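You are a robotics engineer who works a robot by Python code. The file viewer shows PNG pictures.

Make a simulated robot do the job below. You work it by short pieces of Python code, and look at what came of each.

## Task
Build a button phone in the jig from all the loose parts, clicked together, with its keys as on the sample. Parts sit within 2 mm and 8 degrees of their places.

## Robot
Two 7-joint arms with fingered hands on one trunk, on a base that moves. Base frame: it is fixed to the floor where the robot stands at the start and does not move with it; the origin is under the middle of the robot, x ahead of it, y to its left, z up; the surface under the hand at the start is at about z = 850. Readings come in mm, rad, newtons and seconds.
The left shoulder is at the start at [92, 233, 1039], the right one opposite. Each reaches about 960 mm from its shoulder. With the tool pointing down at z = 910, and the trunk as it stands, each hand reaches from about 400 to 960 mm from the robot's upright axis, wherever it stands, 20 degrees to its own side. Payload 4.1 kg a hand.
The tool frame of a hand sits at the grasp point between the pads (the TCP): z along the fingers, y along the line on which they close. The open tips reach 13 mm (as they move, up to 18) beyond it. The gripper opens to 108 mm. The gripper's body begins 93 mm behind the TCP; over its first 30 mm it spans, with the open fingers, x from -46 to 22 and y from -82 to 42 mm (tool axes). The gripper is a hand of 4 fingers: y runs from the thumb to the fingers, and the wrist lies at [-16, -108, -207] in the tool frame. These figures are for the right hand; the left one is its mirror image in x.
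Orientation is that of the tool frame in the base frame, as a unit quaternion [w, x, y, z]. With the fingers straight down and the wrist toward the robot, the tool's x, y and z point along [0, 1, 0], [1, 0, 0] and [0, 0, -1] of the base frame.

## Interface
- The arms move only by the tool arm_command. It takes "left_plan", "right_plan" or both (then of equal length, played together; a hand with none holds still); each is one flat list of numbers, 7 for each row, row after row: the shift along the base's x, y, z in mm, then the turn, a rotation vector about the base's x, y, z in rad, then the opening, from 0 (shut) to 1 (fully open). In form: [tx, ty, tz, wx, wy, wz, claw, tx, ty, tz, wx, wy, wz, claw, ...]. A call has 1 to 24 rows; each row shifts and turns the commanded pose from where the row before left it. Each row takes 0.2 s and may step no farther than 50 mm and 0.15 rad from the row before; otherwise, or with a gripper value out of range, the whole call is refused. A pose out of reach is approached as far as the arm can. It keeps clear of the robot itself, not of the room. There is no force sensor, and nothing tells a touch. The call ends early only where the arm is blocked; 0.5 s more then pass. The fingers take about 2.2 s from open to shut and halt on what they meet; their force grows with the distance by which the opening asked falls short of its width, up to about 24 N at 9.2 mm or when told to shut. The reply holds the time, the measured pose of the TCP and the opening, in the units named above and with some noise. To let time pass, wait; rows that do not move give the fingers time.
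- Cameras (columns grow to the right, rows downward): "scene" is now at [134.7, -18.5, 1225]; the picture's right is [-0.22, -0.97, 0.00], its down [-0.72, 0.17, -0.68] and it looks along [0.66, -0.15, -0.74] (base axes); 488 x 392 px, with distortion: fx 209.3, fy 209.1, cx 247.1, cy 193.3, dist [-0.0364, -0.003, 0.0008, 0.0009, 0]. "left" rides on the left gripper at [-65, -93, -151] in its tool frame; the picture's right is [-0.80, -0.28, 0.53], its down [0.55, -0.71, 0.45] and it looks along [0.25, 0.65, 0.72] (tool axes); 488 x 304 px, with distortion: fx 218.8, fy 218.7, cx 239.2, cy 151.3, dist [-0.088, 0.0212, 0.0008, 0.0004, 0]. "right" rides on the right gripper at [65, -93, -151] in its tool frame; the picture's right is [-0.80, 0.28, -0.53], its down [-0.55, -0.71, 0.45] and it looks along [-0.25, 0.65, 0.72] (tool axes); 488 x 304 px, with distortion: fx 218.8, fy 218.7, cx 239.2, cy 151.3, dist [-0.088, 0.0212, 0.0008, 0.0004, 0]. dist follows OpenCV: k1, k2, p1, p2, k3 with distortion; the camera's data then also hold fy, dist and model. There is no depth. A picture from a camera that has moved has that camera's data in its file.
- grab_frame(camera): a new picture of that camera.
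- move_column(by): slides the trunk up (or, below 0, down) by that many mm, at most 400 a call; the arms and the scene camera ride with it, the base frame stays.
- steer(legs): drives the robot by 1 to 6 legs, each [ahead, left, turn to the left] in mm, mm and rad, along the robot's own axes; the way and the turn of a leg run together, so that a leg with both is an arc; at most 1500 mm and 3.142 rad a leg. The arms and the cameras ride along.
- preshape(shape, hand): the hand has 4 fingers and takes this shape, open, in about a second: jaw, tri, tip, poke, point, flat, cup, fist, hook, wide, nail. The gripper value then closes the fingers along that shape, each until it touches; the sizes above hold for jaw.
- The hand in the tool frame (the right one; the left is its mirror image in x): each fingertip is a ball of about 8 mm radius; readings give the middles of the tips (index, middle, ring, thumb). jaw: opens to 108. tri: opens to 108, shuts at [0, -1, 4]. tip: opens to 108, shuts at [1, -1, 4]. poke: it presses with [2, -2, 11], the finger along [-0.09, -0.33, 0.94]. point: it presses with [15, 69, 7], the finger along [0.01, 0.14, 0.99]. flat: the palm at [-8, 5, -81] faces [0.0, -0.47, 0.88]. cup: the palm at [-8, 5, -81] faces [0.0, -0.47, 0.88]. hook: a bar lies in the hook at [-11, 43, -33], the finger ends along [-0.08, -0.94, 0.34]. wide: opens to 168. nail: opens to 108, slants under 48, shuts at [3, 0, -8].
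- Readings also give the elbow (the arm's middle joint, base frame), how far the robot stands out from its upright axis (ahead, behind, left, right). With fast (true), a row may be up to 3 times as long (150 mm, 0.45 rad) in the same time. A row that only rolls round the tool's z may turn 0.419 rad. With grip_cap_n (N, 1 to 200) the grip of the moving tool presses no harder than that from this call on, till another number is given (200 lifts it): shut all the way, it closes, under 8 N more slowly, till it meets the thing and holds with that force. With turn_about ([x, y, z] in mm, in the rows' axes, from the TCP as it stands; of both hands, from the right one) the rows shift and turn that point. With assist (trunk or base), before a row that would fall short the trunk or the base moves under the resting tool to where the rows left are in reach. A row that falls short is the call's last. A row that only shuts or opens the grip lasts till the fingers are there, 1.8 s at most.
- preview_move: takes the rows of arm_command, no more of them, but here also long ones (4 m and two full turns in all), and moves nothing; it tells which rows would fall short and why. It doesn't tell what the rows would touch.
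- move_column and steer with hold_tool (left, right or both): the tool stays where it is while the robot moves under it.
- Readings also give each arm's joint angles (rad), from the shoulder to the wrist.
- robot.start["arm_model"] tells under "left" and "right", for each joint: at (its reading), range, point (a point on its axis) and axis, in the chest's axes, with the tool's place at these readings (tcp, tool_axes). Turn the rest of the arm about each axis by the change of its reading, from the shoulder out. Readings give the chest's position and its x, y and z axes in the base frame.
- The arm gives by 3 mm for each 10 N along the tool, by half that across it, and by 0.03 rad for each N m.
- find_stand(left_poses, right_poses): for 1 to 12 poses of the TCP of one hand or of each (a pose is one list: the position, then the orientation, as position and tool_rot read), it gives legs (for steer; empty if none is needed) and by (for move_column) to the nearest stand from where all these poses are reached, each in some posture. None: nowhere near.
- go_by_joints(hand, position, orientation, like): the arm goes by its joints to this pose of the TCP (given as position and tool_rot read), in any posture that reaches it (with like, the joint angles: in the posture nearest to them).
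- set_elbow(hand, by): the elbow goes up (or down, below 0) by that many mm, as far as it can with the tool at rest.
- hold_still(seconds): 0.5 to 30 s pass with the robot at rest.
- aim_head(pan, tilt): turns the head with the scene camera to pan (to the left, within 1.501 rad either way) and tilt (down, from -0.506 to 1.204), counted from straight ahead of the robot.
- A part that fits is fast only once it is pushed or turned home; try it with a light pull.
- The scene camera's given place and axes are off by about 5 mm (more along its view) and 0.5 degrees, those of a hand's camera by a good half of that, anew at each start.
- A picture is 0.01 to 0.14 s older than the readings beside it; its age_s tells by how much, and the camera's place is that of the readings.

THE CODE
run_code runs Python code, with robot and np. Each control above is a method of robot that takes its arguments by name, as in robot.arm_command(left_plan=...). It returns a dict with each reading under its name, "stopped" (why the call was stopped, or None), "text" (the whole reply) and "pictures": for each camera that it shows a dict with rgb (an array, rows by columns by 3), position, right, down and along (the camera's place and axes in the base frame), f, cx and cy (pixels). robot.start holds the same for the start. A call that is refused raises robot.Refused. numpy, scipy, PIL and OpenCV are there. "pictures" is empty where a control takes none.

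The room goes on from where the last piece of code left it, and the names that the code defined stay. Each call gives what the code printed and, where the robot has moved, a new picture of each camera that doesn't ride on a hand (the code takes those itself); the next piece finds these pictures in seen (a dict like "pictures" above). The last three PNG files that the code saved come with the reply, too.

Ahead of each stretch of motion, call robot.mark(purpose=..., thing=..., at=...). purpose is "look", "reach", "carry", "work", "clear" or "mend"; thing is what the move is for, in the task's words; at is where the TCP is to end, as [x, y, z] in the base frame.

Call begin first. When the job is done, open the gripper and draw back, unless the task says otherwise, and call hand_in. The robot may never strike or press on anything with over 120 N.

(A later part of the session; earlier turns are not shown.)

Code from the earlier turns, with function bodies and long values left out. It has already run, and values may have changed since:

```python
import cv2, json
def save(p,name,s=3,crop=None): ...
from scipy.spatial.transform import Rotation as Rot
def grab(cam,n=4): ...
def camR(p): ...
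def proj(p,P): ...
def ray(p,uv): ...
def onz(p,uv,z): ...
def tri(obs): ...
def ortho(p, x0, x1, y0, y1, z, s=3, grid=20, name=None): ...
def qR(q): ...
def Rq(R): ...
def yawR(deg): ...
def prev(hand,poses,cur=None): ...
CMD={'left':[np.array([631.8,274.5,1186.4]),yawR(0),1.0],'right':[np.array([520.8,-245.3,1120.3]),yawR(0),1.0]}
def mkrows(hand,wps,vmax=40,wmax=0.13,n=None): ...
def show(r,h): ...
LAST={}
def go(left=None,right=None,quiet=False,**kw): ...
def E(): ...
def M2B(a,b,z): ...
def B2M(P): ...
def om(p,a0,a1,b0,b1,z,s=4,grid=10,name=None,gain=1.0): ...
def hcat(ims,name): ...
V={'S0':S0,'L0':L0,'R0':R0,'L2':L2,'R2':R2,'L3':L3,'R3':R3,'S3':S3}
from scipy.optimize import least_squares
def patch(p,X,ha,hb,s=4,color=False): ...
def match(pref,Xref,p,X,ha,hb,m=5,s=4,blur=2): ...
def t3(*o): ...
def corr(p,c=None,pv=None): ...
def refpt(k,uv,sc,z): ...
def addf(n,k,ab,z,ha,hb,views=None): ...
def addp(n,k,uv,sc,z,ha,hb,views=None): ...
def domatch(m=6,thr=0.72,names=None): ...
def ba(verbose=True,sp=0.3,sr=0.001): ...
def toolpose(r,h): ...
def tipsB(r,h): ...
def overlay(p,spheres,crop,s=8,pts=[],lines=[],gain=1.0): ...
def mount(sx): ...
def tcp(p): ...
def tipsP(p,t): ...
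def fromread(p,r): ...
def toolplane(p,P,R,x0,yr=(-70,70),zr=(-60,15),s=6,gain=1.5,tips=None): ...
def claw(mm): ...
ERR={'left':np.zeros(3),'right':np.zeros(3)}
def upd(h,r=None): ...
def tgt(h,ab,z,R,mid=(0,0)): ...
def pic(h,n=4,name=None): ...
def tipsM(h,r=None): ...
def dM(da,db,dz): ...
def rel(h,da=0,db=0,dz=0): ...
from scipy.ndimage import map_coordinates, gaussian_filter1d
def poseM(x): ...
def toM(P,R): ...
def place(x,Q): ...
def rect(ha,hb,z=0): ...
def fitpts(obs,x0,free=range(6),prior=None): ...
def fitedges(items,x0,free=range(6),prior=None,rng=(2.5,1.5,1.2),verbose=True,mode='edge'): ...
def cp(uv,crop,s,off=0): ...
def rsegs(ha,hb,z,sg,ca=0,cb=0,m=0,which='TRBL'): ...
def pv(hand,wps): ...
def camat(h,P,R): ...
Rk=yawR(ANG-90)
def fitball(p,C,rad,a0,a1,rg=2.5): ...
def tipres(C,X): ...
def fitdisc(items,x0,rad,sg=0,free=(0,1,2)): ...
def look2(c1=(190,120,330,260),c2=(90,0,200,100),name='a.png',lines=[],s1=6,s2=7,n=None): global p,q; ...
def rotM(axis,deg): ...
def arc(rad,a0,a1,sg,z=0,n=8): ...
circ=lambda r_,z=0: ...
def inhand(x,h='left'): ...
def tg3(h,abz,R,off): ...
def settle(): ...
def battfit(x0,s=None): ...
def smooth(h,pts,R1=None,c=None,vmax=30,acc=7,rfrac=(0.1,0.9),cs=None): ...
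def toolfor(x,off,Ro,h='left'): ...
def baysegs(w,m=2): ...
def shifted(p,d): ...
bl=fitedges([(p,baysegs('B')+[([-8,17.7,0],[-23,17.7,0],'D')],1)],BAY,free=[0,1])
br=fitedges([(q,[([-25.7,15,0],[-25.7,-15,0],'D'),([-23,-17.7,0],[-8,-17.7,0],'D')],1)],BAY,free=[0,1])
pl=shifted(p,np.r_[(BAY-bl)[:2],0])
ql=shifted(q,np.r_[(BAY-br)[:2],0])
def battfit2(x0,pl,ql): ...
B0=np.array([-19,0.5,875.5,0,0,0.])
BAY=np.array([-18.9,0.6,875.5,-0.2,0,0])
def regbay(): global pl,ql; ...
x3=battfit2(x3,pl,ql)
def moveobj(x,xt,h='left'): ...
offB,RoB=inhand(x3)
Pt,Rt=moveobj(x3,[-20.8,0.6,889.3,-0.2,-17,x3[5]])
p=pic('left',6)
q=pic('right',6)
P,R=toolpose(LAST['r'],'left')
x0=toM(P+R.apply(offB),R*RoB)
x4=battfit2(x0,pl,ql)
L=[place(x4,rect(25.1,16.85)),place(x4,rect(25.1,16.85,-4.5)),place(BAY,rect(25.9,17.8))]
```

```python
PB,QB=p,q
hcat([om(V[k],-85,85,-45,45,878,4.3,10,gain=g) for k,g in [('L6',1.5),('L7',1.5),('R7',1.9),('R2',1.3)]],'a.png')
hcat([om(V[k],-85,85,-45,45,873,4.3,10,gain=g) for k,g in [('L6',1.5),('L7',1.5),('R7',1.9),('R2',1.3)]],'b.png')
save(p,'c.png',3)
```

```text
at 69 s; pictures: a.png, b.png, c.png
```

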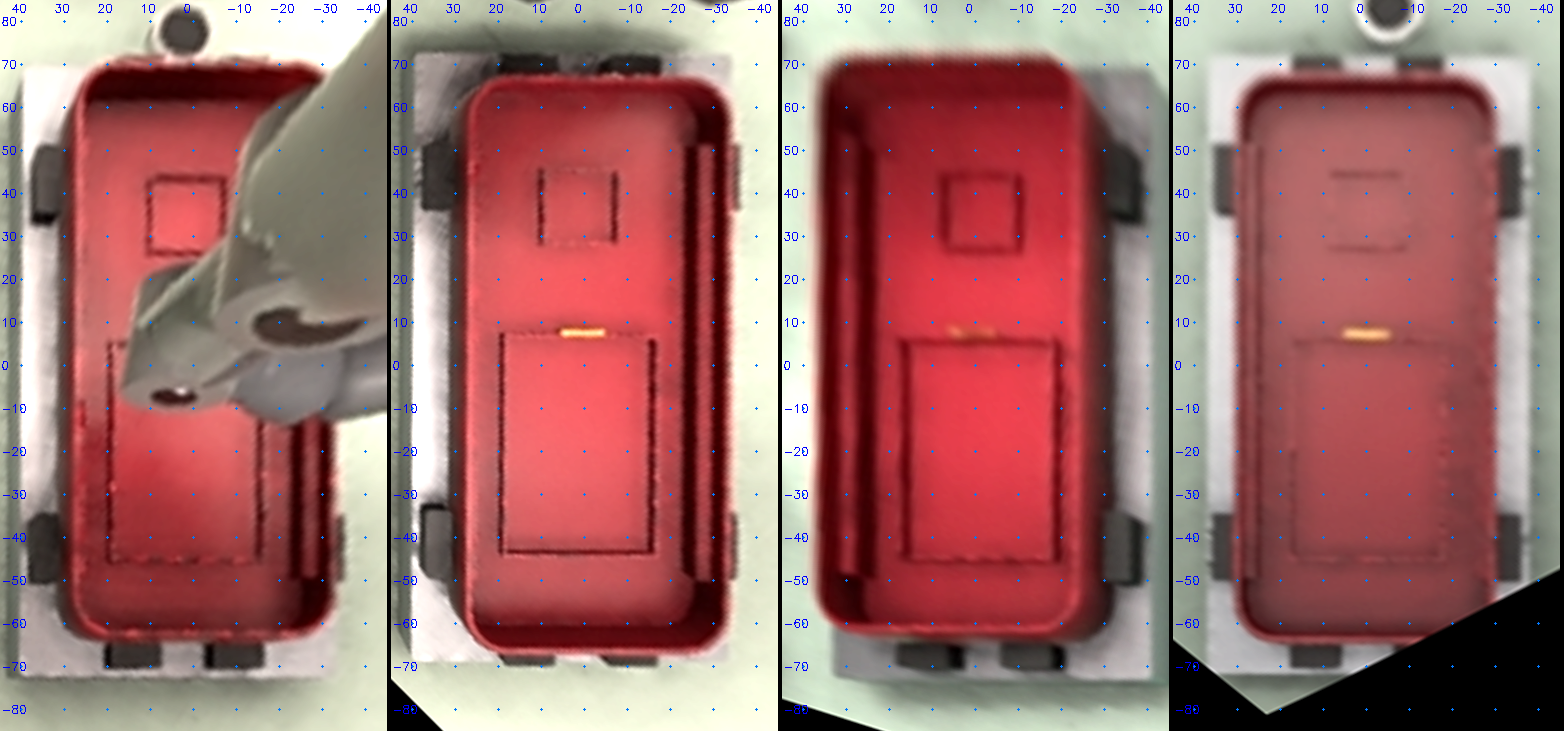

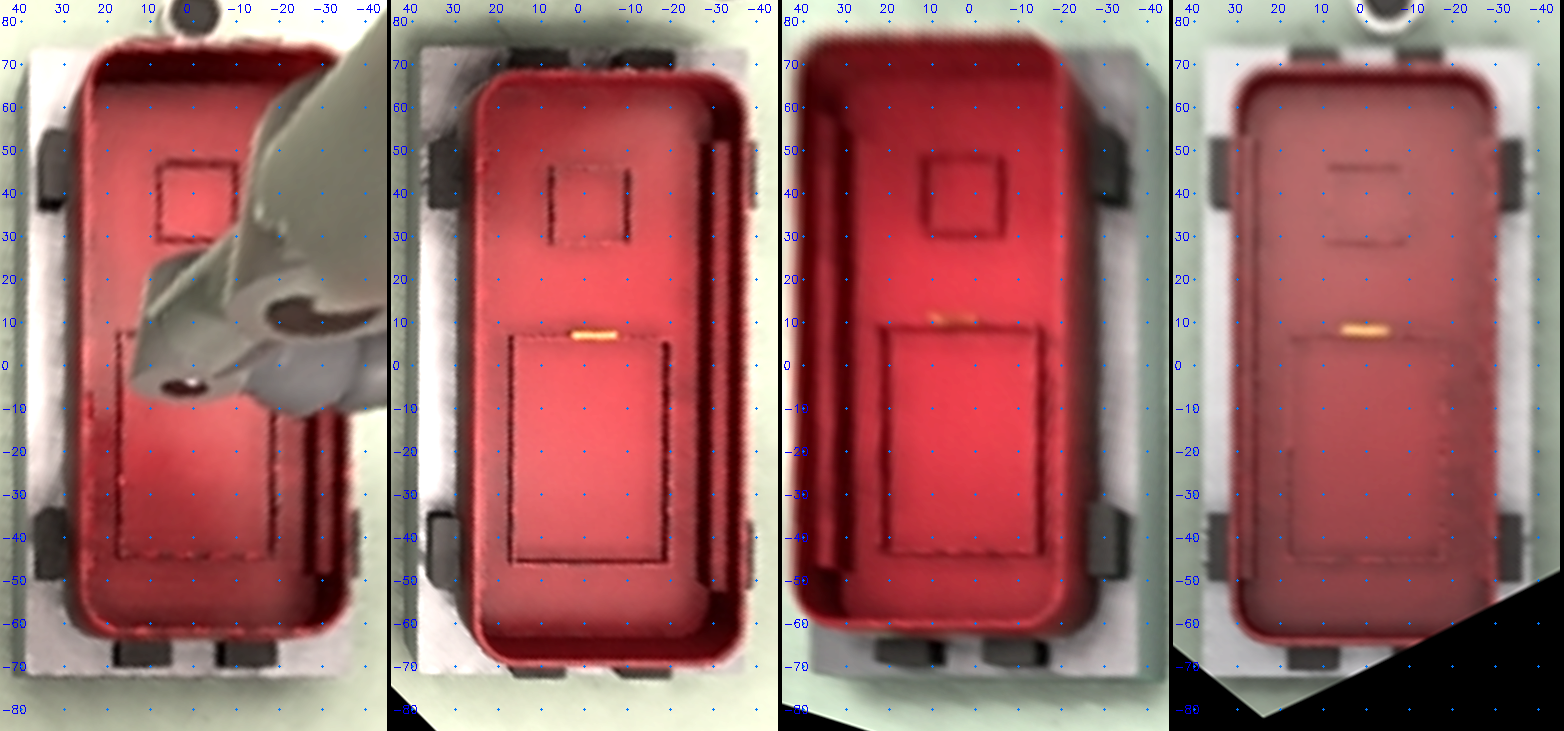

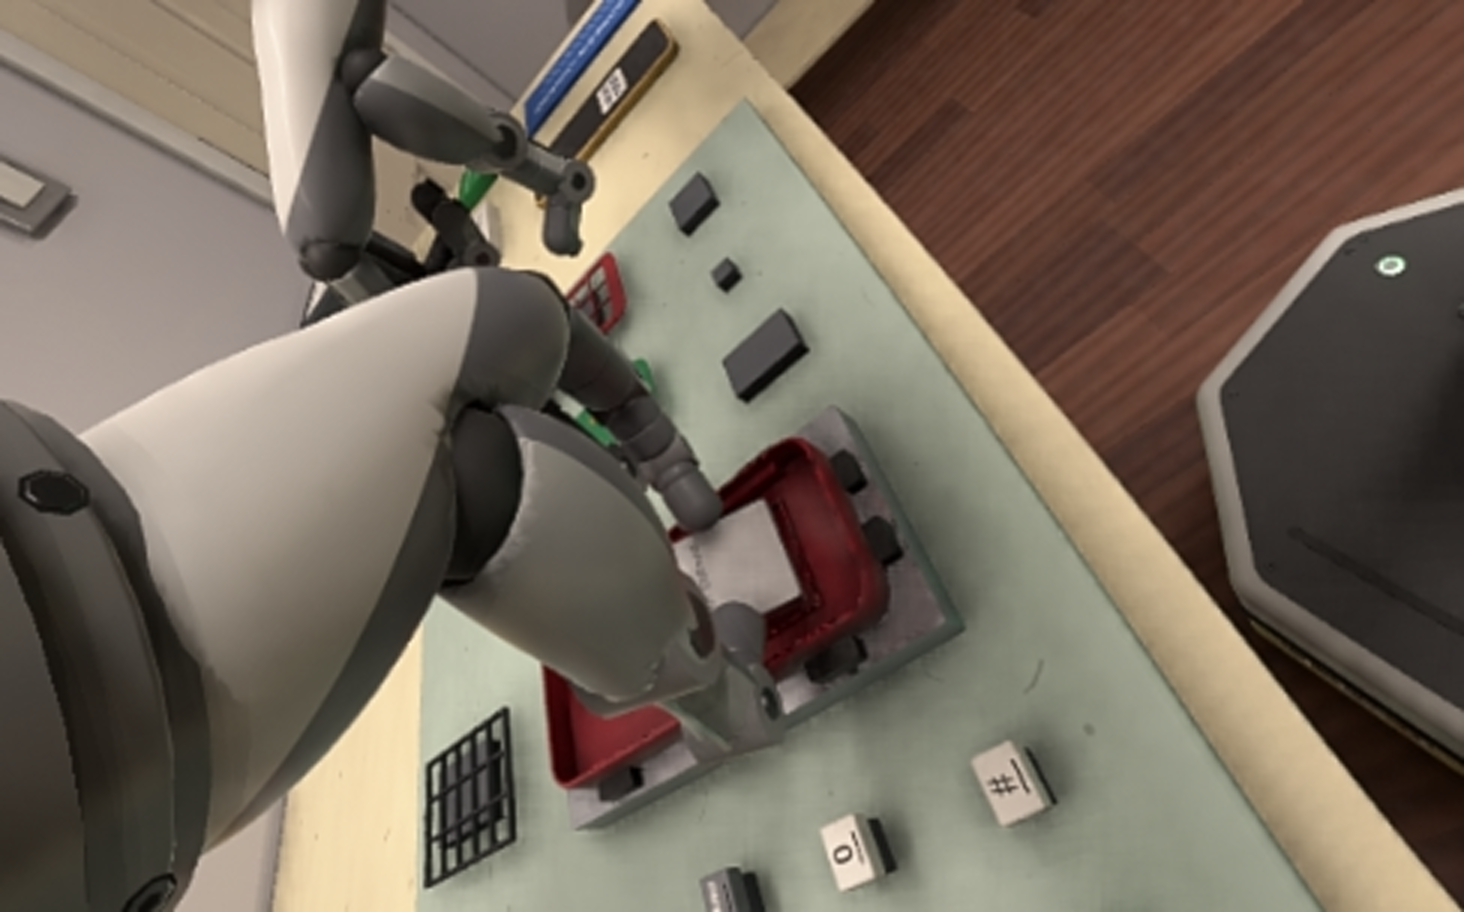

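```python
BOX={'plate':[1,0.5,873.5,72.5,37.,0],'c1':[-66.8,12,876.5,2.8,6,0],'c2':[-66.8,-11,876.5,2.8,6,0],'c3':[-41.8,33.3,876.5,7.8,2.8,0],'c4':[-41.8,-32.3,876.5,7.8,2.8,0],'c5':[43.8,33.3,876.5,7.8,2.8,0],'c6':[43.8,-32.3,876.5,7.8,2.8,0]}
for n,uv,ha,hb in (('b1',(317,497),17,10),('b2',(424,663),5,5),('b3',(561,860),11,14)):
    X=B2M(onz(V['R7'],np.array(uv)/3,867)[0]); BOX[n]=[X[0],X[1],867,ha,hb,0]
BOX={k:np.array(v,float) for k,v in BOX.items()}
SKIP={'c1':'T','c2':'T','c3':'R','c4':'L','c5':'R','c6':'L'}
HM={'left':np.array([[0,130],[150,80],[195,85],[255,170],[272,250],[268,280],[225,280],[140,225],[70,304],[0,304]],np.int32),'right':np.array([[488,140],[330,85],[285,95],[232,170],[212,255],[260,270],[345,215],[430,304],[488,304]],np.int32)}
def boxpts(v,side,t):
    a,b,z,ha,hb,yw=v; c,s_=np.cos(np.radians(yw)),np.sin(np.radians(yw))
    u=np.where(side==0,ha,np.where(side==2,-ha,t*ha)); w=np.where(side==1,-hb,np.where(side==3,hb,t*hb))
    return M2B(a+c*u-s_*w,b+s_*u+c*w,z+0*u)
def hidden(p,PB_,boxes):
    C=B2M(p['position']); X=B2M(PB_); d=C-X; bad=np.zeros(len(X),bool)
    for lo,hi in boxes:
        with np.errstate(divide='ignore',invalid='ignore'):
            t0=(np.array(lo)-X)/d;t1=(np.array(hi)-X)/d
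        tn=np.minimum(t0,t1).max(1);tf=np.maximum(t0,t1).min(1); bad|=(tf>np.maximum(tn,0.002))&(tn<1)
    return bad
OCC=[([-64.5,-30.5,873],[67,31.5,887])]
def edgemeas(p,uv,nn,rg):
    img=p['rgb'].astype(np.float32); ds=np.arange(-rg-1.2,rg+1.21,.1); tv=np.c_[-nn[:,1],nn[:,0]]
    pr=0
    for o in(-.7,0,.7):
        X=(uv[:,None,:]+ds[None,:,None]*nn[:,None,:]+o*tv[:,None,:]).astype(np.float32)
        pr=pr+cv2.remap(img,X[...,0],X[...,1],cv2.INTER_CUBIC)/3
    g=np.linalg.norm(gaussian_filter1d(pr,4,axis=1,order=1),axis=2)[:,12:-12]; i=g.argmax(1); gm=g.max(1)
    ok=(i>0)&(i<g.shape[1]-1)&(gm>0.8)
    return uv+ds[12+i][:,None]*nn,ok
def measboxes(p,rg,names=None):
    out=[]
    for n,v in BOX.items():
        if names and n not in names: continue
        S=[];T=[]
        for sd,ch in enumerate('TRBL'):
            if ch in SKIP.get(n,''): continue
            L=v[4] if sd%2==0 else v[3]; k=max(2,int((2*L-2)/ (2 if L<30 else 4))); T+=list(((np.arange(k)+.5)/k*2-1)*(1-1/L)); S+=[sd]*k
        S=np.array(S);T=np.array(T); P=boxpts(v,S,T); uv=proj(p,P); tv=proj(p,boxpts(v,S,T+1e-3))-uv; tv/=np.linalg.norm(tv,axis=1,keepdims=True)+1e-12
        H,W=p['rgb'].shape[:2]
        ok=(uv[:,0]>6)&(uv[:,0]<W-7)&(uv[:,1]>6)&(uv[:,1]<H-7)&~hidden(p,P,OCC+p.get('occ',[]))
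        if p['cam'] in HM: ok&=np.array([cv2.pointPolygonTest(HM[p['cam']],(float(x),float(y)),False)<0 for x,y in uv])
        if ok.sum()<2: continue
        nn=np.c_[tv[:,1],-tv[:,0]][ok]; U,g=edgemeas(p,uv[ok],nn,rg)
        if g.sum(): out.append((n,S[ok][g],T[ok][g],U[g],nn[g]))
    return out
rob=lambda e:np.sign(e)*np.sqrt(np.log1p(e*e))
def pert(p,d):
    q=dict(p); q['position']=p['position']+d[:3]; q['right'],q['down'],q['along']=Rot.from_rotvec(d[3:]*1e-3).apply(camR(p)); return q
MV=['L6','L7','R7','R2','L2','L3','L4']; MD={k:np.zeros(6) for k in MV}; BOX0={k:v.copy() for k,v in BOX.items()}
V['L6']['occ']=[];V['R7']['occ']=[([60,-50,875],[150,60,1000])]
for rg in (2.5,2,1.2,1):
    ms={k:measboxes(pert(V[k],MD[k]),rg) for k in MV}; ns=list(BOX)
    def f(x):
        B=dict(zip(ns,x[:6*len(ns)].reshape(-1,6)));D=x[6*len(ns):].reshape(-1,6); e=[]
        for k,d in zip(MV,D):
            pp=pert(V[k],d)
            if ms[k]:
                P=np.concatenate([boxpts(B[n],S,T) for n,S,T,U,N in ms[k]]);U=np.concatenate([m[3] for m in ms[k]]);N=np.concatenate([m[4] for m in ms[k]])
                e.append(rob(((proj(pp,P)-U)*N).sum(1)/.3)*.5)
            e.append(d/np.array([.25,.25,.25,.8,.8,.8]))
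        for n in ns: e.append((B[n]-BOX0[n])/np.array([2,2,1.5,1.5,1.5,1]))
        e.append(np.array([B['c%d'%i][2]-B['c1'][2] for i in range(2,7)]+[B['b2'][2]-B['b1'][2],B['b3'][2]-B['b1'][2]])/.1)
        return np.concatenate(e)
    x=least_squares(f,np.r_[np.concatenate([BOX[n] for n in ns]),np.concatenate([MD[k] for k in MV])],max_nfev=15).x
    BOX=dict(zip(ns,x[:6*len(ns)].reshape(-1,6)));MD=dict(zip(MV,x[6*len(ns):].reshape(-1,6)))
for n in BOX: print(n,np.round(BOX[n],2).tolist())
for k in MV: print(k,np.round(MD[k],1).tolist(),sum(len(m[1]) for m in ms[k]))
def loc(p,rgs=(2.5,1.5,1),verbose=True,pr=(1.2,2.5)):
    d=np.zeros(6)
    for rg in rgs:
        m=measboxes(pert(p,d),rg)
        P=np.concatenate([boxpts(BOX[n],S,T) for n,S,T,U,N in m]);U=np.concatenate([x[3] for x in m]);N=np.concatenate([x[4] for x in m])
        d=least_squares(lambda d:np.r_[rob(((proj(pert(p,d),P)-U)*N).sum(1)/(.3*rg))*.7,d/np.array([pr[0]]*3+[pr[1]]*3)],d).x
    q=pert(p,d); e=abs(((proj(q,P)-U)*N).sum(1))
    c=M2B(-15,0,882); sh=B2M(onz(q,proj(p,c),882)[0])[:2]-[-15,0]
    if verbose: print(p['cam'],'loc',np.round(d,1).tolist(),'n',len(P),'med',round(float(np.median(e)),2),'shift at jig',np.round(sh,2))
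    return q
def boxlines(): return [boxpts(v,np.array([0,0,2,2,0]),np.array([1,-1,-1,1,1.])) for v in BOX.values()]
pl=loc(PB);ql=loc(QB)
hcat([overlay(pl,[],(190,50,340,280),4,lines=boxlines(),gain=1.5),overlay(ql,[],(10,20,220,304),3.3,lines=boxlines(),gain=1.8)],'a.png')
```

```text
plate [0.9, 0.29, 873.07, 72.99, 38.13, -0.29]
c1 [-67.31, 12.6, 873.9, 3.08, 6.28, 0.14]
c2 [-67.33, -11.27, 873.91, 3.1, 6.45, 0.06]
c3 [-41.94, 33.98, 873.88, 8.17, 3.18, -0.16]
c4 [-42.27, -32.91, 873.9, 8.08, 3.15, 0.04]
c5 [44.12, 33.65, 873.89, 8.16, 3.0, -0.09]
c6 [44.16, -32.93, 873.9, 8.52, 3.16, 0.02]
b1 [-54.56, -84.46, 867.49, 15.68, 10.58, -0.16]
b2 [-54.75, -139.77, 867.46, 5.07, 5.11, 0.1]
b3 [-55.09, -203.99, 867.52, 11.36, 14.15, 0.03]
L6 [0.0, -0.1, 0.1, -0.5, -0.0, 0.8] 171
L7 [-0.1, 0.0, 0.0, 0.2, 0.1, -0.5] 165
R7 [-0.0, 0.1, 0.1, 0.3, -0.0, -0.2] 153
R2 [0.2, 0.2, -0.0, 0.5, -0.5, -0.2] 111
L2 [0.0, -0.1, 0.0, -0.5, -0.0, 0.4] 143
L3 [-0.1, 0.0, 0.1, -0.3, 0.4, -0.4] 156
L4 [0.0, -0.0, 0.0, -0.2, 0.0, 0.1] 58
left loc [0.5, -0.7, 1.6, 0.1, 0.3, 0.5] n 146 med 0.1 shift at jig [ 1.88 -1.53]
right loc [1.9, 0.6, -0.9, 0.4, 0.9, -0.1] n 137 med 0.09 shift at jig [1.02 0.27]
at 69 s; pictures: a.png
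```

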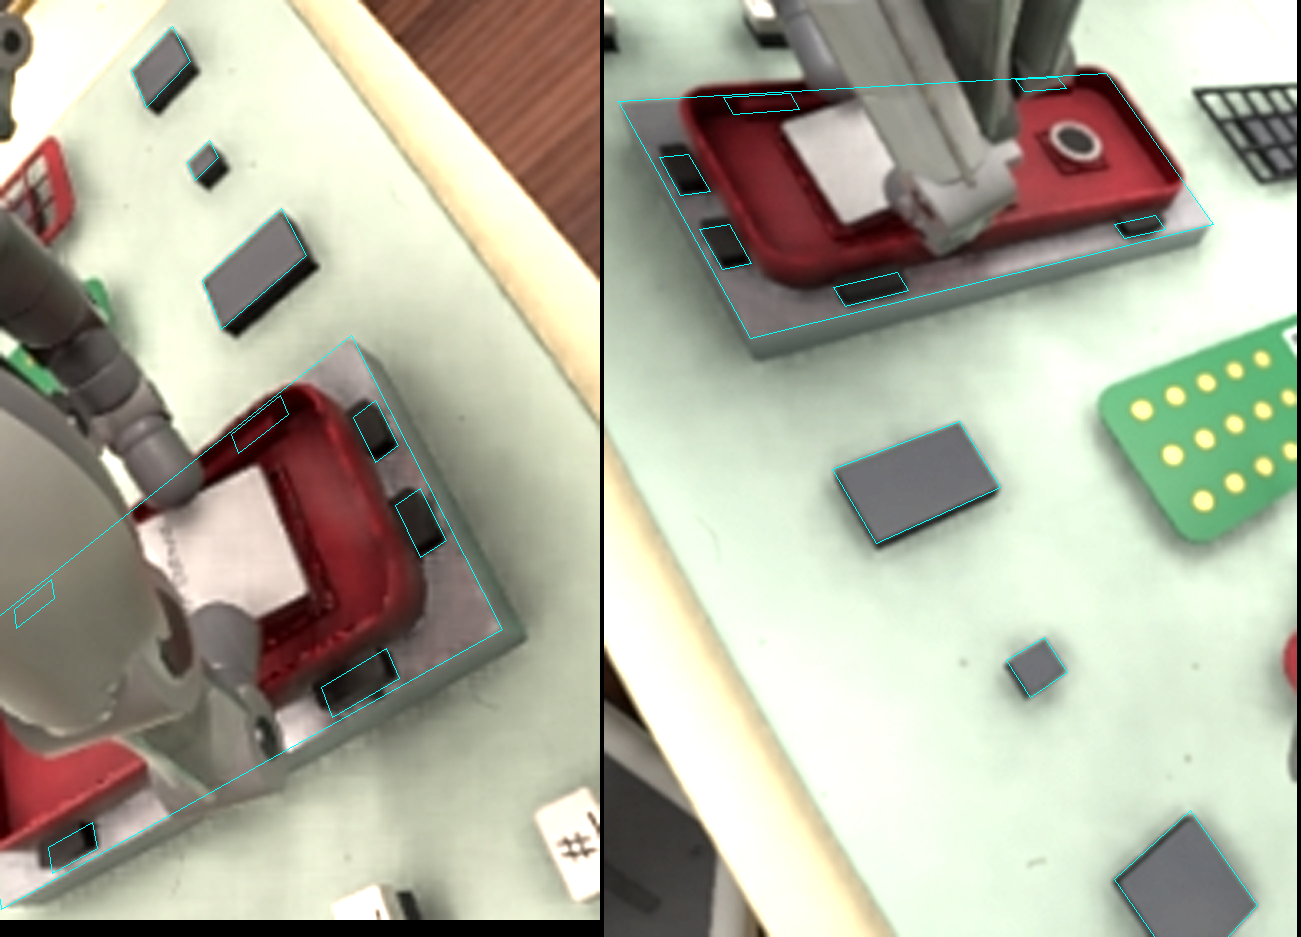

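```python
ZPL=873.1
def boxpts(v,side,t,C=None):
    a,b,z,ha,hb,yw=v; c,s_=np.cos(np.radians(yw)),np.sin(np.radians(yw))
    u=np.where(side==0,ha,np.where(side==2,-ha,t*ha)); w=np.where(side==1,-hb,np.where(side==3,hb,t*hb)); zz=z+0*u
    if C is not None and min(ha,hb)<4.2:
        facing=np.where(side==0,C[0]>a+ha,np.where(side==2,C[0]<a-ha,np.where(side==1,C[1]<b-hb,C[1]>b+hb))); zz=np.where(facing,ZPL,zz)
    return M2B(a+c*u-s_*w,b+s_*u+c*w,zz)
def measboxes(p,rg,names=None):
    out=[];C=B2M(p['position'])
    for n,v in BOX.items():
        if names and n not in names: continue
        S=[];T=[]
        for sd,ch in enumerate('TRBL'):
            if ch in SKIP.get(n,''): continue
            L=v[4] if sd%2==0 else v[3]; k=max(2,int((2*L-2)/ (2 if L<30 else 4))); T+=list(((np.arange(k)+.5)/k*2-1)*(1-1/L)); S+=[sd]*k
        S=np.array(S);T=np.array(T); P=boxpts(v,S,T,C); uv=proj(p,P); tv=proj(p,boxpts(v,S,T+1e-3,C))-uv; tv/=np.linalg.norm(tv,axis=1,keepdims=True)+1e-12
        H,W=p['rgb'].shape[:2]
        ok=(uv[:,0]>6)&(uv[:,0]<W-7)&(uv[:,1]>6)&(uv[:,1]<H-7)&~hidden(p,P,OCC+p.get('occ',[]))
        if p['cam'] in HM: ok&=np.array([cv2.pointPolygonTest(HM[p['cam']],(float(x),float(y)),False)<0 for x,y in uv])
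        if ok.sum()<2: continue
        nn=np.c_[tv[:,1],-tv[:,0]][ok]; U,g=edgemeas(p,uv[ok],nn,rg)
        if g.sum(): out.append((n,S[ok][g],T[ok][g],U[g],nn[g]))
    return out
for i in range(1,7): BOX['c%d'%i][2]=876.5; BOX['c%d'%i][3:5]-=0.2
for rg in (2,1.2,1):
    ms={k:measboxes(pert(V[k],MD[k]),rg) for k in MV}; ns=list(BOX); CC={k:B2M(V[k]['position']) for k in MV}
    def f(x):
        B=dict(zip(ns,x[:6*len(ns)].reshape(-1,6)));D=x[6*len(ns):].reshape(-1,6); e=[]
        for k,d in zip(MV,D):
            pp=pert(V[k],d)
            P=np.concatenate([boxpts(B[n],S,T,CC[k]) for n,S,T,U,N in ms[k]]);U=np.concatenate([m[3] for m in ms[k]]);N=np.concatenate([m[4] for m in ms[k]])
            e.append(rob(((proj(pp,P)-U)*N).sum(1)/.3)*.5)
            e.append(d/np.array([.25,.25,.25,.8,.8,.8]))
        for n in ns: e.append((B[n]-BOX0[n])/np.array([2,2,1.5,1.5,1.5,1]))
        e.append(np.array([B['c%d'%i][2]-B['c1'][2] for i in range(2,7)]+[B['b2'][2]-B['b1'][2],B['b3'][2]-B['b1'][2]])/.1)
        return np.concatenate(e)
    x=least_squares(f,np.r_[np.concatenate([BOX[n] for n in ns]),np.concatenate([MD[k] for k in MV])],max_nfev=15).x
    BOX=dict(zip(ns,x[:6*len(ns)].reshape(-1,6)));MD=dict(zip(MV,x[6*len(ns):].reshape(-1,6)))
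for n in BOX: print(n,np.round(BOX[n],2).tolist())
def loc(p,rgs=(2.5,1.5,1),verbose=True,pr=(1.2,2.5)):
    d=np.zeros(6);C=B2M(p['position'])
    for rg in rgs:
        m=measboxes(pert(p,d),rg)
        P=np.concatenate([boxpts(BOX[n],S,T,C) for n,S,T,U,N in m]);U=np.concatenate([x[3] for x in m]);N=np.concatenate([x[4] for x in m])
        d=least_squares(lambda d:np.r_[rob(((proj(pert(p,d),P)-U)*N).sum(1)/(.3*rg))*.7,d/np.array([pr[0]]*3+[pr[1]]*3)],d).x
    q=pert(p,d); e=abs(((proj(q,P)-U)*N).sum(1)); q['d']=d
    c=M2B(-15,0,882); sh=B2M(onz(q,proj(p,c),882)[0])[:2]-[-15,0]
    if verbose: print(p['cam'],'loc',np.round(d,1).tolist(),'n',len(P),'med',round(float(np.median(e)),2),'shift at jig',np.round(sh,2))
    return q
W={k:pert(V[k],MD[k]) for k in MV}
BAY=fitedges([(W[k],rsegs(25.9,17.8,0,'D',m=3),1) for k in ('L7','R7')],BAY,free=[0,1,2,3])
pl=loc(PB);ql=loc(QB)
x4=fitedges([(pl,[([-25.1,-16,0],[-25.1,16,0],0),([-24,-16.85,0],[-14,-16.85,0],0),([-24,16.85,0],[-15,16.85,0],-1)],1),(ql,[([-25.1,-16,0],[-25.1,16,0],0),([-24,16.85,0],[-14,16.85,0],0),([-24,-16.85,0],[-17,-16.85,0],-1),([25.1,-16,0],[25.1,-13,0],0)],1)],[-19.5,0.3,889,0,-17,0],prior=[2,2,2,3,3,3],rng=(2,1.2,1))
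print(np.round(B2M(place(x4,[[-25.1,16.85,-4.5],[-25.1,-16.85,-4.5]])),1))
L=[place(x4,rect(25.1,16.85)),place(BAY,rect(25.9,17.8))]
hcat([overlay(pl,[],(210,150,300,235),9,lines=L,gain=1.6),overlay(ql,[],(50,25,140,100),9,lines=L,gain=1.8)],'a.png')
```

```text
plate [0.93, 0.27, 872.88, 73.02, 38.12, -0.29]
c1 [-67.26, 12.59, 877.37, 3.06, 5.91, 0.03]
c2 [-67.31, -11.25, 877.38, 3.09, 6.02, 0.06]
c3 [-42.03, 33.8, 877.37, 8.04, 3.08, -0.08]
c4 [-42.24, -32.71, 877.37, 7.94, 3.03, 0.01]
c5 [44.25, 33.37, 877.36, 8.07, 2.84, -0.0]
c6 [43.77, -32.76, 877.37, 7.9, 3.06, 0.04]
b1 [-54.5, -84.54, 867.33, 15.64, 10.59, -0.15]
b2 [-54.74, -139.87, 867.3, 5.04, 5.12, 0.12]
b3 [-55.05, -204.14, 867.36, 11.28, 14.16, 0.0]
edge fit [-1.8750e+01  5.7000e-01  8.7551e+02 -3.7000e-01  0.0000e+00  0.0000e+00] n [118, 101] med px [0.1, 0.1]
left loc [0.4, -0.6, 1.4, -0.3, 0.1, 0.5] n 151 med 0.09 shift at jig [ 1.72 -1.45]
right loc [1.8, 0.5, -1.0, -0.0, 0.8, -0.2] n 142 med 0.09 shift at jig [0.91 0.05]
edge fit [-1.958e+01  5.100e-01  8.906e+02  1.140e+00 -1.822e+01  4.500e-01] n [36, 31] med px [0.09, 0.01]
[[-42.4  16.9 878.6]
 [-41.6 -16.7 878.4]]
at 69 s; pictures: a.png
```

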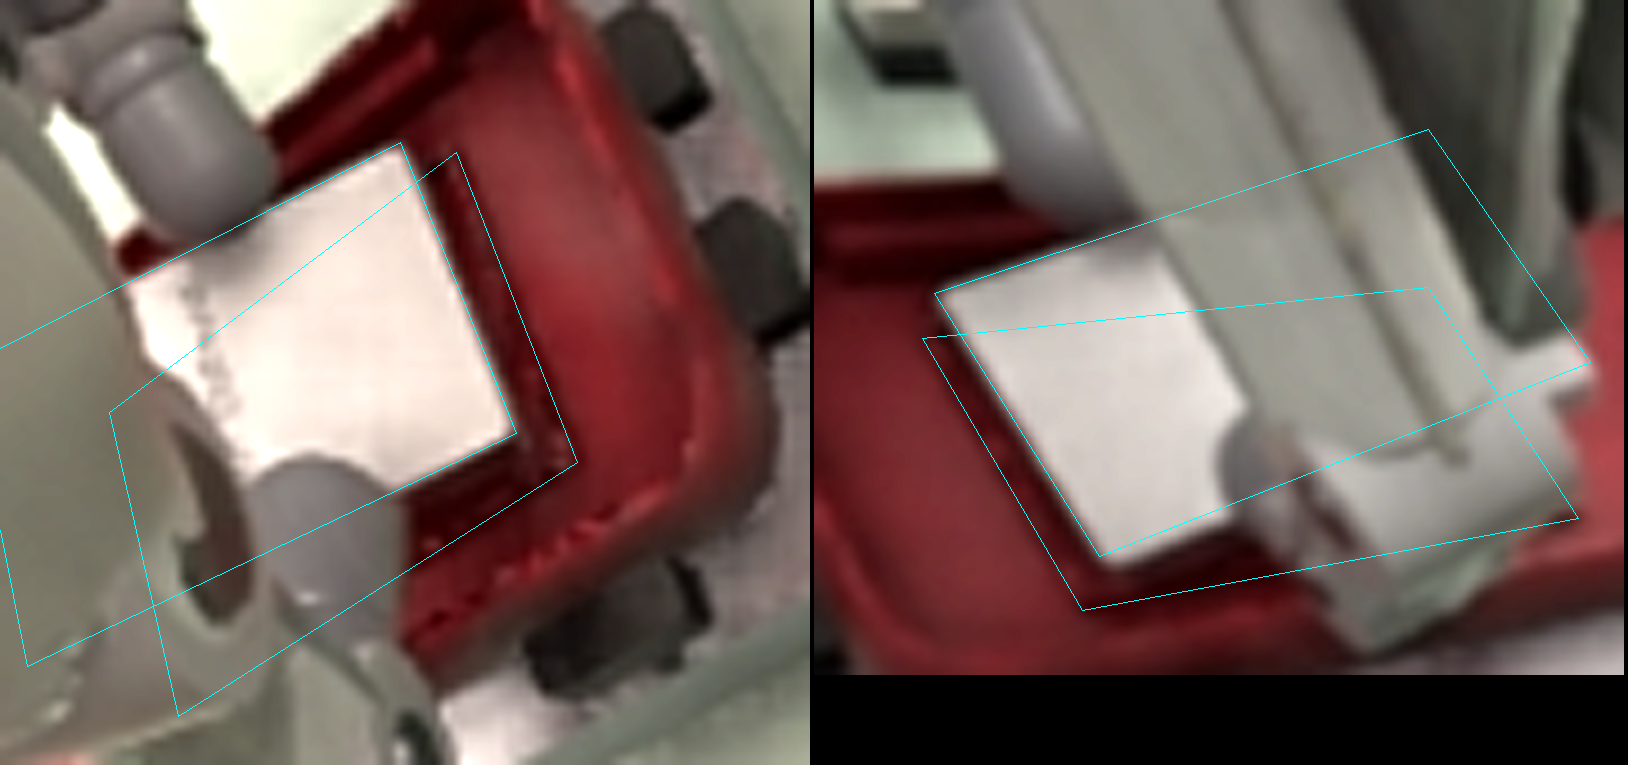

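```python
def battfit3(x0,pl,ql):
    x=fitedges([(pl,[([-25.1,-16,0],[-25.1,16,0],0),([-24,-16.85,0],[-14,-16.85,0],0),([-24,16.85,0],[-15,16.85,0],-1)],1),(ql,[([-25.1,-16,0],[-25.1,16,0],0),([-24,16.85,0],[-14,16.85,0],0),([-24,-16.85,0],[-17,-16.85,0],-1),([25.1,-16,0],[25.1,-13,0],0)],1)],x0,prior=[2,2,2,3,3,3],rng=(2,1.2,1))
    print(np.round(B2M(place(x,[[-25.1,16.85,-4.5],[-25.1,-16.85,-4.5]])),1).tolist()); return x
xt=x4+[-1.6,0.1,-3.4,-1.2,0,0]
Pt,Rt=moveobj(x4,xt)
r=go(left=[(Pt,Rt,0.0,2),(None,None,None)])
p=pic('left',6);q=pic('right',6);pl=loc(p);ql=loc(q)
x5=battfit3(xt,pl,ql)
L=[place(x5,rect(25.1,16.85)),place(BAY,rect(25.9,17.8))]
hcat([overlay(pl,[],(210,150,300,235),9,lines=L,gain=1.6),overlay(ql,[],(50,25,140,100),9,lines=L,gain=1.8)],'a.png')
```

```text
left t 69.4 pos [408.2, -75.4, 881.5] err [-1.1  0.3  1.2] rot err [-0.003  0.005 -0.003] open 25.5 tips [-0.8, 22.1, -7.1] [-0.2, -22.2, -9.0] stopped None
left loc [-1.1, -0.8, 0.3, 0.4, 0.3, 2.4] n 154 med 0.11 shift at jig [-0.43 -0.92]
right loc [1.8, 0.5, -1.1, -0.3, 0.6, -0.1] n 140 med 0.1 shift at jig [ 0.92 -0.16]
edge fit [-2.1210e+01  7.5000e-01  8.8744e+02 -1.7000e-01 -1.6600e+01  7.6000e-01] n [35, 31] med px [0.07, 0.02]
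[[-44.0, 17.7, 876.2], [-44.0, -16.0, 875.7]]
at 69 s; pictures: scene, a.png
```

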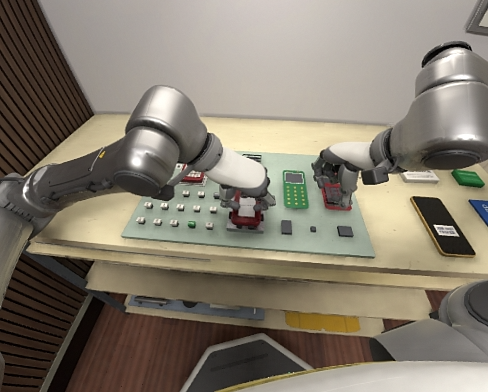

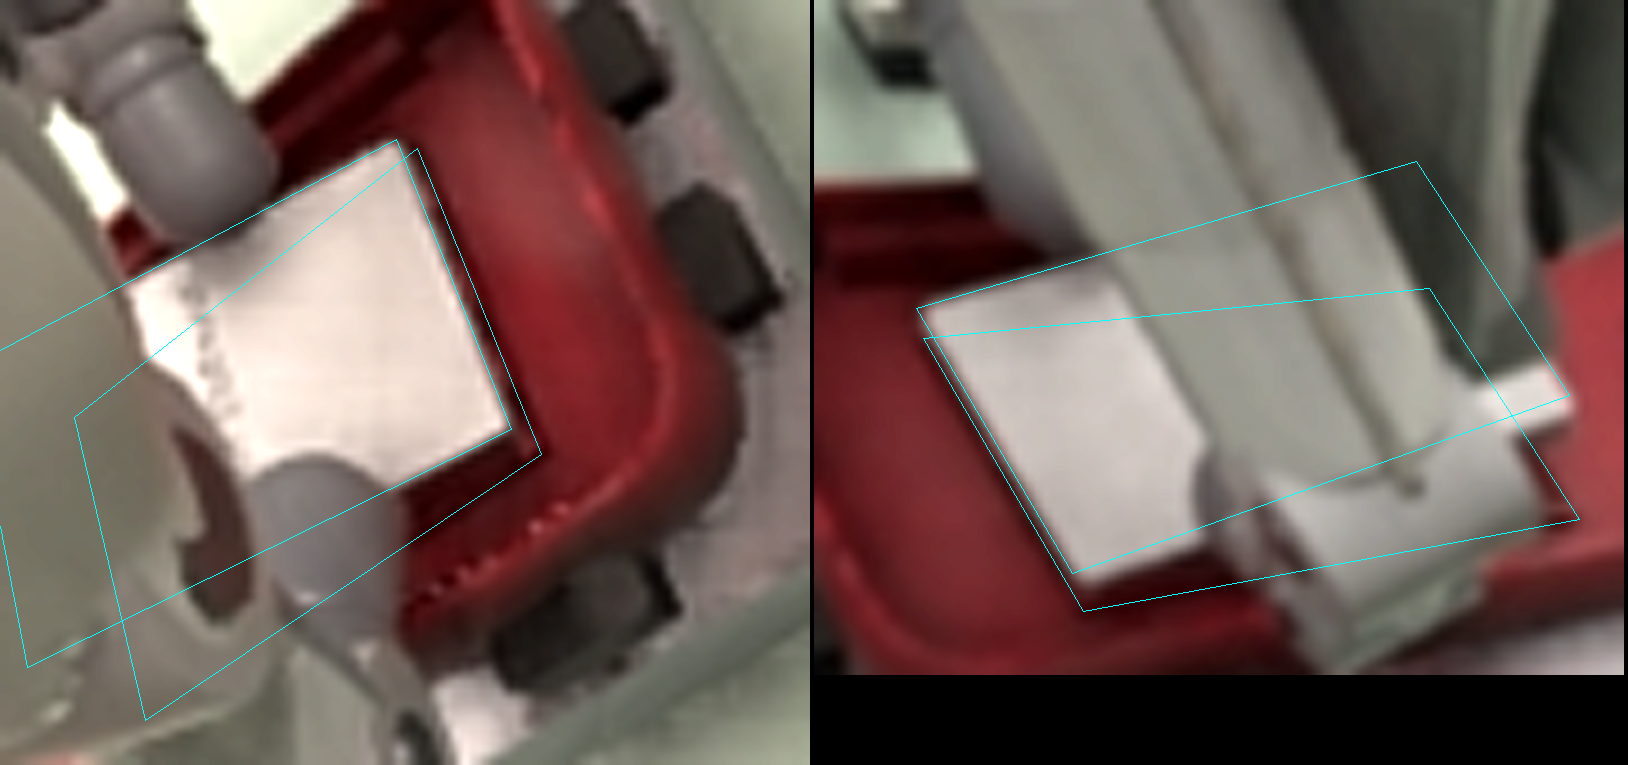

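```python
robot.mark(purpose='clear',thing='battery',at=[float(x) for x in M2B(-10,20,910)])
r=go(left=[(rel('left',0.2,0,0.5),None,33/108),(rel('left',0.2,0,8),None,None,8),(rel('left',22,15,32),Rk,None,14),(None,None,None)])
p=pic('left',6);q=pic('right',6);pl=loc(p);ql=loc(q)
x6=fitedges([(pl,[([-25.1,-16,0],[-25.1,16,0],0),([-24,-16.85,0],[10,-16.85,0],0),([-24,16.85,0],[10,16.85,0],-1)],1),(ql,[([-25.1,-16,0],[-25.1,16,0],0),([-24,16.85,0],[10,16.85,0],0),([25.1,-16,0],[25.1,10,0],0)],1)],[-18.8,.6,879.8,-.3,0,0],prior=[2,2,2,3,3,3],rng=(2,1.2,1))
L=[place(x6,rect(25.1,16.85)),place(BAY,rect(25.9,17.8))]
hcat([overlay(pl,[],(220,120,350,235),6,lines=L,gain=1.4),overlay(ql,[],(50,25,180,100),6,lines=L,gain=1.8)],'a.png')
hcat([om(x,-55,55,-30,30,879.8,7,5,gain=g) for x,g in ((pl,1.4),(ql,1.7),(corr(grab('scene',6)),1))],'b.png')
```

```text
left t 71.9 pos [432.5, -68.8, 913.5] err [-2.3 -0.8  1.2] rot err [-0.002  0.002  0.002] open 34.6 tips [-0.9, 24.6, -7.8] [1.0, -24.9, -8.9] stopped None
left loc [-0.4, -0.1, -0.3, 0.8, -0.3, 0.4] n 171 med 0.1 shift at jig [-0.38  0.22]
right loc [1.7, 0.5, -1.1, -0.4, 0.6, -0.3] n 143 med 0.1 shift at jig [ 0.86 -0.22]
edge fit [-1.9250e+01  4.3000e-01  8.8194e+02 -3.1000e-01 -4.7000e-01 -1.3500e+00] n [63, 62] med px [0.09, 0.1]
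at 72 s; pictures: scene, a.png, b.png
```

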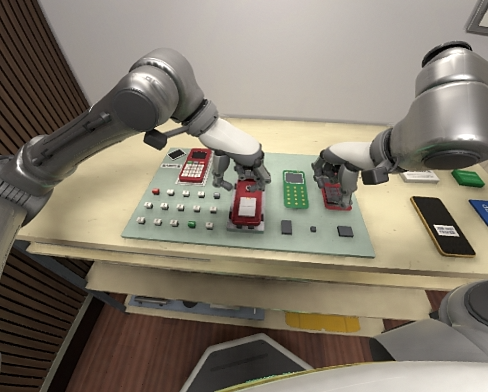

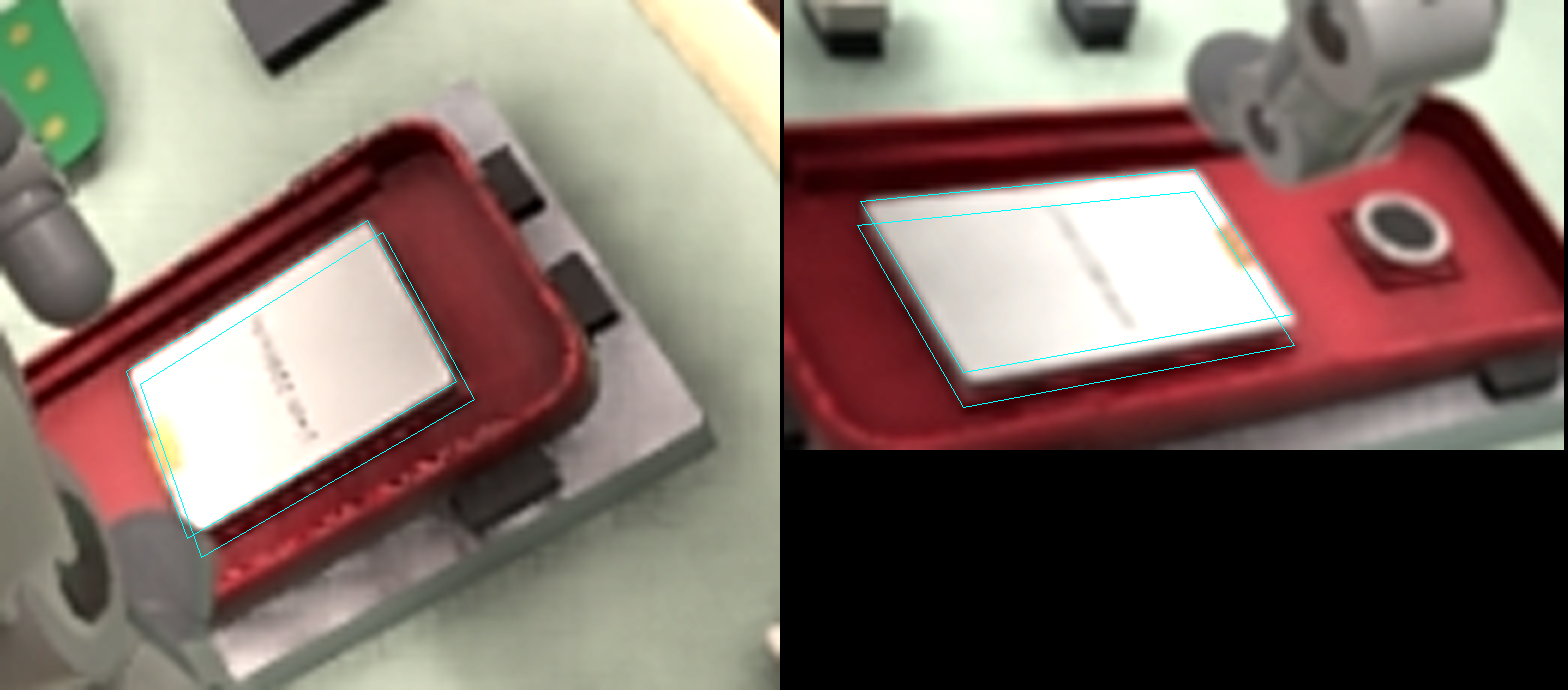

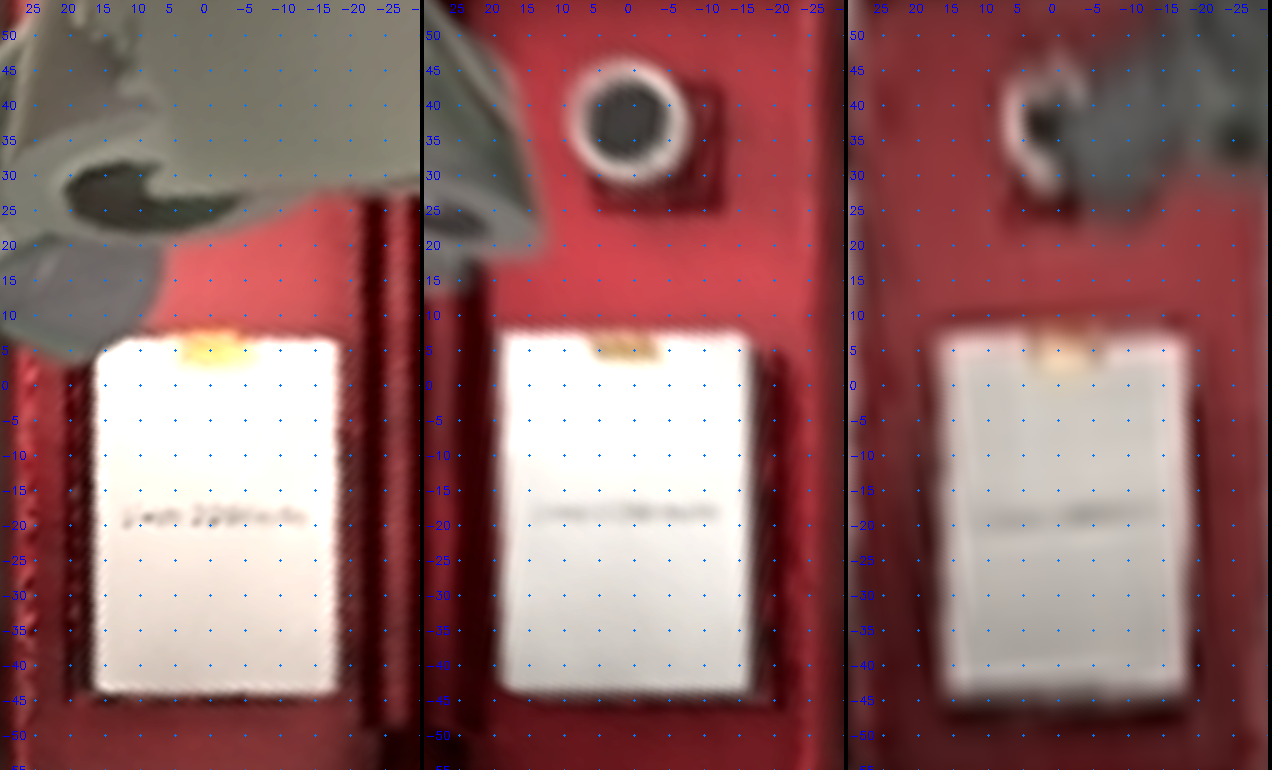

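```python
AM=robot.start['arm_model']
def fk(h,qj,r=None):
    m=AM[h]; R=Rot.identity(); t=np.zeros(3); pts=[]
    for at,pt,ax,v in zip(m['at'],m['point'],m['axis'],qj):
        pt=np.array(pt);ax=np.array(ax)/np.linalg.norm(ax); pts.append(R.apply(pt)+t)
        Rj=Rot.from_rotvec(ax*(v-at)); t=t+R.apply(pt-Rj.apply(pt)); R=R*Rj
    r=r or LAST['r']; C=np.array(r['chest position']); A=Rot.from_matrix(np.array(r['chest axes']).T)
    return C+A.apply(R.apply(m['tcp'])+t),A*R*Rot.from_matrix(np.array(m['tool_axes']).T),C+A.apply(np.array(pts))
def ik(h,P,R,q0,dz=0,wm=0.02):
    lo,hi=np.array(AM[h]['range']).T
    def f(qj):
        p_,R_,_=fk(h,qj); return np.r_[(p_+[0,0,dz]-P)/10,(R_*R.inv()).as_rotvec()*20,wm*((qj-(lo+hi)/2)/((hi-lo)/2))**3*10]
    s=least_squares(f,np.clip(q0,lo+.01,hi-.01),bounds=(lo,hi)); p_,R_,pts=fk(h,s.x)
    return np.round(s.x,2),round(np.linalg.norm(s.fun[:6]),2),np.round(np.minimum(s.x-lo,hi-s.x).min(),2),np.round(pts[3])
print(fk('right',LAST['r']['right_joint angles'])[0],LAST['r']['right_position'],LAST['r']['right_joint angles'])
q0=np.array(LAST['r']['right_joint angles'])
for nm,P in [('pcb',M2B(57,-108,872)),('jig',M2B(1,0,893)),('cover',M2B(57,-203,872))]:
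    print(nm,'same',ik('right',P,yawR(72.3),q0+[0,0,0,0,0,0,-.8]))
    print(nm,'flip',ik('right',P,yawR(72.3),q0*[1,1,1,1,1,-1,1]+[0,0,0,0,3.14,0,2.3]))
    print(nm,'left',ik('left',P,Rk,np.array(LAST['r']['left_joint angles'])))
print(pv('right',[(M2B(57,-108,900),yawR(72.3),None),(M2B(57,-108,872),yawR(72.3),None)]).split('\n')[0])
```

```text
[ 387.30645442 -245.86370785  908.2049195 ] [389.3, -247.3, 906.1] [0.826, 1.539, -0.321, 2.517, -1.712, 1.449, -2.094]
pcb same (array([ 2.38,  1.31, -2.57,  2.31, -1.62,  0.19, -3.  ]), np.float64(5.92), np.float64(0.0), array([ 254., -488., 1286.]))
pcb flip (array([ 0.76,  1.35, -0.47,  2.47,  1.72, -1.15, -0.01]), np.float64(0.0), np.float64(0.05), array([ 244., -587., 1002.]))
pcb left (array([ 1.55,  0.39, -1.16,  1.87,  1.68, -1.03, -0.11]), np.float64(0.0), np.float64(0.65), array([ 476.,  235., 1048.]))
jig same (array([ 1.16,  1.06, -0.78,  2.19, -1.57,  1.22, -3.  ]), np.float64(1.3), np.float64(0.0), array([ 366., -502., 1015.]))
jig flip (array([ 0.77,  0.44, -0.19,  2.51,  1.41, -2.01,  0.33]), np.float64(0.48), np.float64(0.0), array([ 373., -358.,  804.]))
jig left (array([ 1.47,  0.69, -1.08,  2.17,  1.76, -1.06, -0.11]), np.float64(0.0), np.float64(0.34), array([ 456.,  354., 1058.]))
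cover same (array([ 2.41,  1.58, -2.57,  2.39, -1.76,  0.46, -3.  ]), np.float64(9.0), np.float64(0.0), array([ 188., -552., 1238.]))
cover flip (array([ 0.33,  1.58, -0.07,  2.42,  1.97, -1.1 , -0.34]), np.float64(0.0), np.float64(0.09), array([ 142., -617., 1040.]))
cover left (array([ 1.67,  0.18, -1.22,  1.69,  1.66, -0.96, -0.05]), np.float64(0.0), np.float64(0.58), array([ 465.,  147., 1068.]))
right hand would fall short: row 7, 8, 9, 10 (row 7: joint 7 at its end (1 is at the shoulder); short by 10.0 mm and 0.14 rad; another posture of the arm reaches the last pose; with assist the robot looks for a place from which the rows are in reach)
at 72 s; pictures: scene
```

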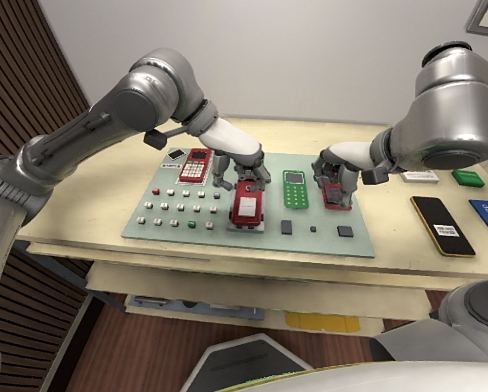

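```python
robot.mark(purpose='work',thing='battery',at=[float(x) for x in M2B(-17,0,890)])
r=robot.preshape(shape='poke',hand='left'); LAST['r']=r; print(r['left_fingertips'],r['left_opening']); upd('left'); ERR['left'][2]=1.0
CMD['left'][2]=1.0
print(r['text'][:400])
```

```text
[[-2.4, 5.9, 5.3], [9.9, -4.6, -45.7], [26.4, -7.5, -54.3], [-8.2, -1.3, -42.5]] 0.0
t: 73.5
left_position: [432.6, -68.6, 913.5]
left_tool_rot: [0.001, 0.989, -0.151, 0.0]
left_opening: 0.0
left_shape: poke
left_fingertips: [[-2.4, 5.9, 5.3], [9.9, -4.6, -45.7], [26.4, -7.5, -54.3], [-8.2, -1.3, -42.5]]
left_joint angles: [1.276, 0.586, -0.773, 2.199, 1.702, -1.372, -0.056]
left_elbow: [457.4, 343.2, 978.8]
right_position: [389.4, -247.3, 906.0]
right_tool_rot: [-0.002, 0.641, 0.
at 74 s; pictures: scene
```

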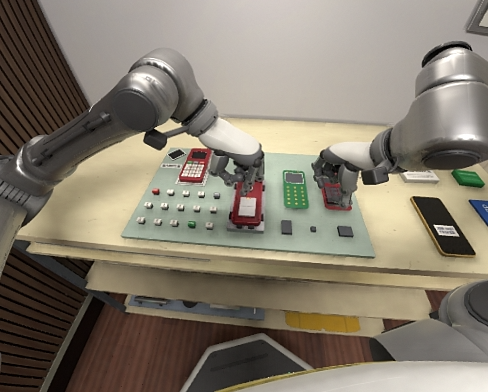

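```python
pko=(-2.4,5.9)
P=tgt('left',(-17,0),900,Rk,pko)
r=go(left=[(P,Rk,None,15),(P+[0,0,-7],None,None,3.5),(None,None,None)]); print(tipsM('left')[0])
r=go(left=[(rel('left',0.4,1.5,-0.5),None,None,1),(None,None,None)]); print(tipsM('left')[0])
r=go(left=[(rel('left',0,0,-3),None,None,1.5),(None,None,None)]); print(tipsM('left')[0])
p=pic('left',6);q=pic('right',6);pl=loc(p);ql=loc(q)
hcat([om(x,-55,55,-30,30,879.8,7,5,gain=g) for x,g in ((pl,1.1),(ql,1.3))],'b.png')
```

```text
left t 74.7 pos [420.5, -75.0, 893.1] err [-1.7 -1.3  1.1] rot err [0.    0.    0.002] open 0.0 tips [-2.1, -1.0, 3.9] [-5.8, -3.9, -43.6] stopped None
[-16.    6.4 889.2]
left t 75.4 pos [421.4, -74.5, 893.6] err [-1.7 -2.1  2.1] rot err [0.    0.    0.002] open 0.0 tips [-2.1, -1.0, 3.9] [-5.8, -3.9, -43.6] stopped None
[-15.3   7.2 889.7]
left t 76.4 pos [421.2, -72.3, 891.7] err [-1.9  0.1  3.2] rot err [0.    0.    0.002] open 0.0 tips [-3.1, 0.6, 3.6] [-5.8, -3.9, -43.6] stopped None
[-17.2   7.6 888.1]
left loc [-0.8, 0.0, -0.9, 0.1, 0.1, 1.8] n 172 med 0.1 shift at jig [-0.96  0.51]
right loc [1.9, 0.5, -1.0, -0.2, 0.9, -0.5] n 141 med 0.11 shift at jig [ 0.96 -0.12]
at 76 s; pictures: scene, b.png
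```

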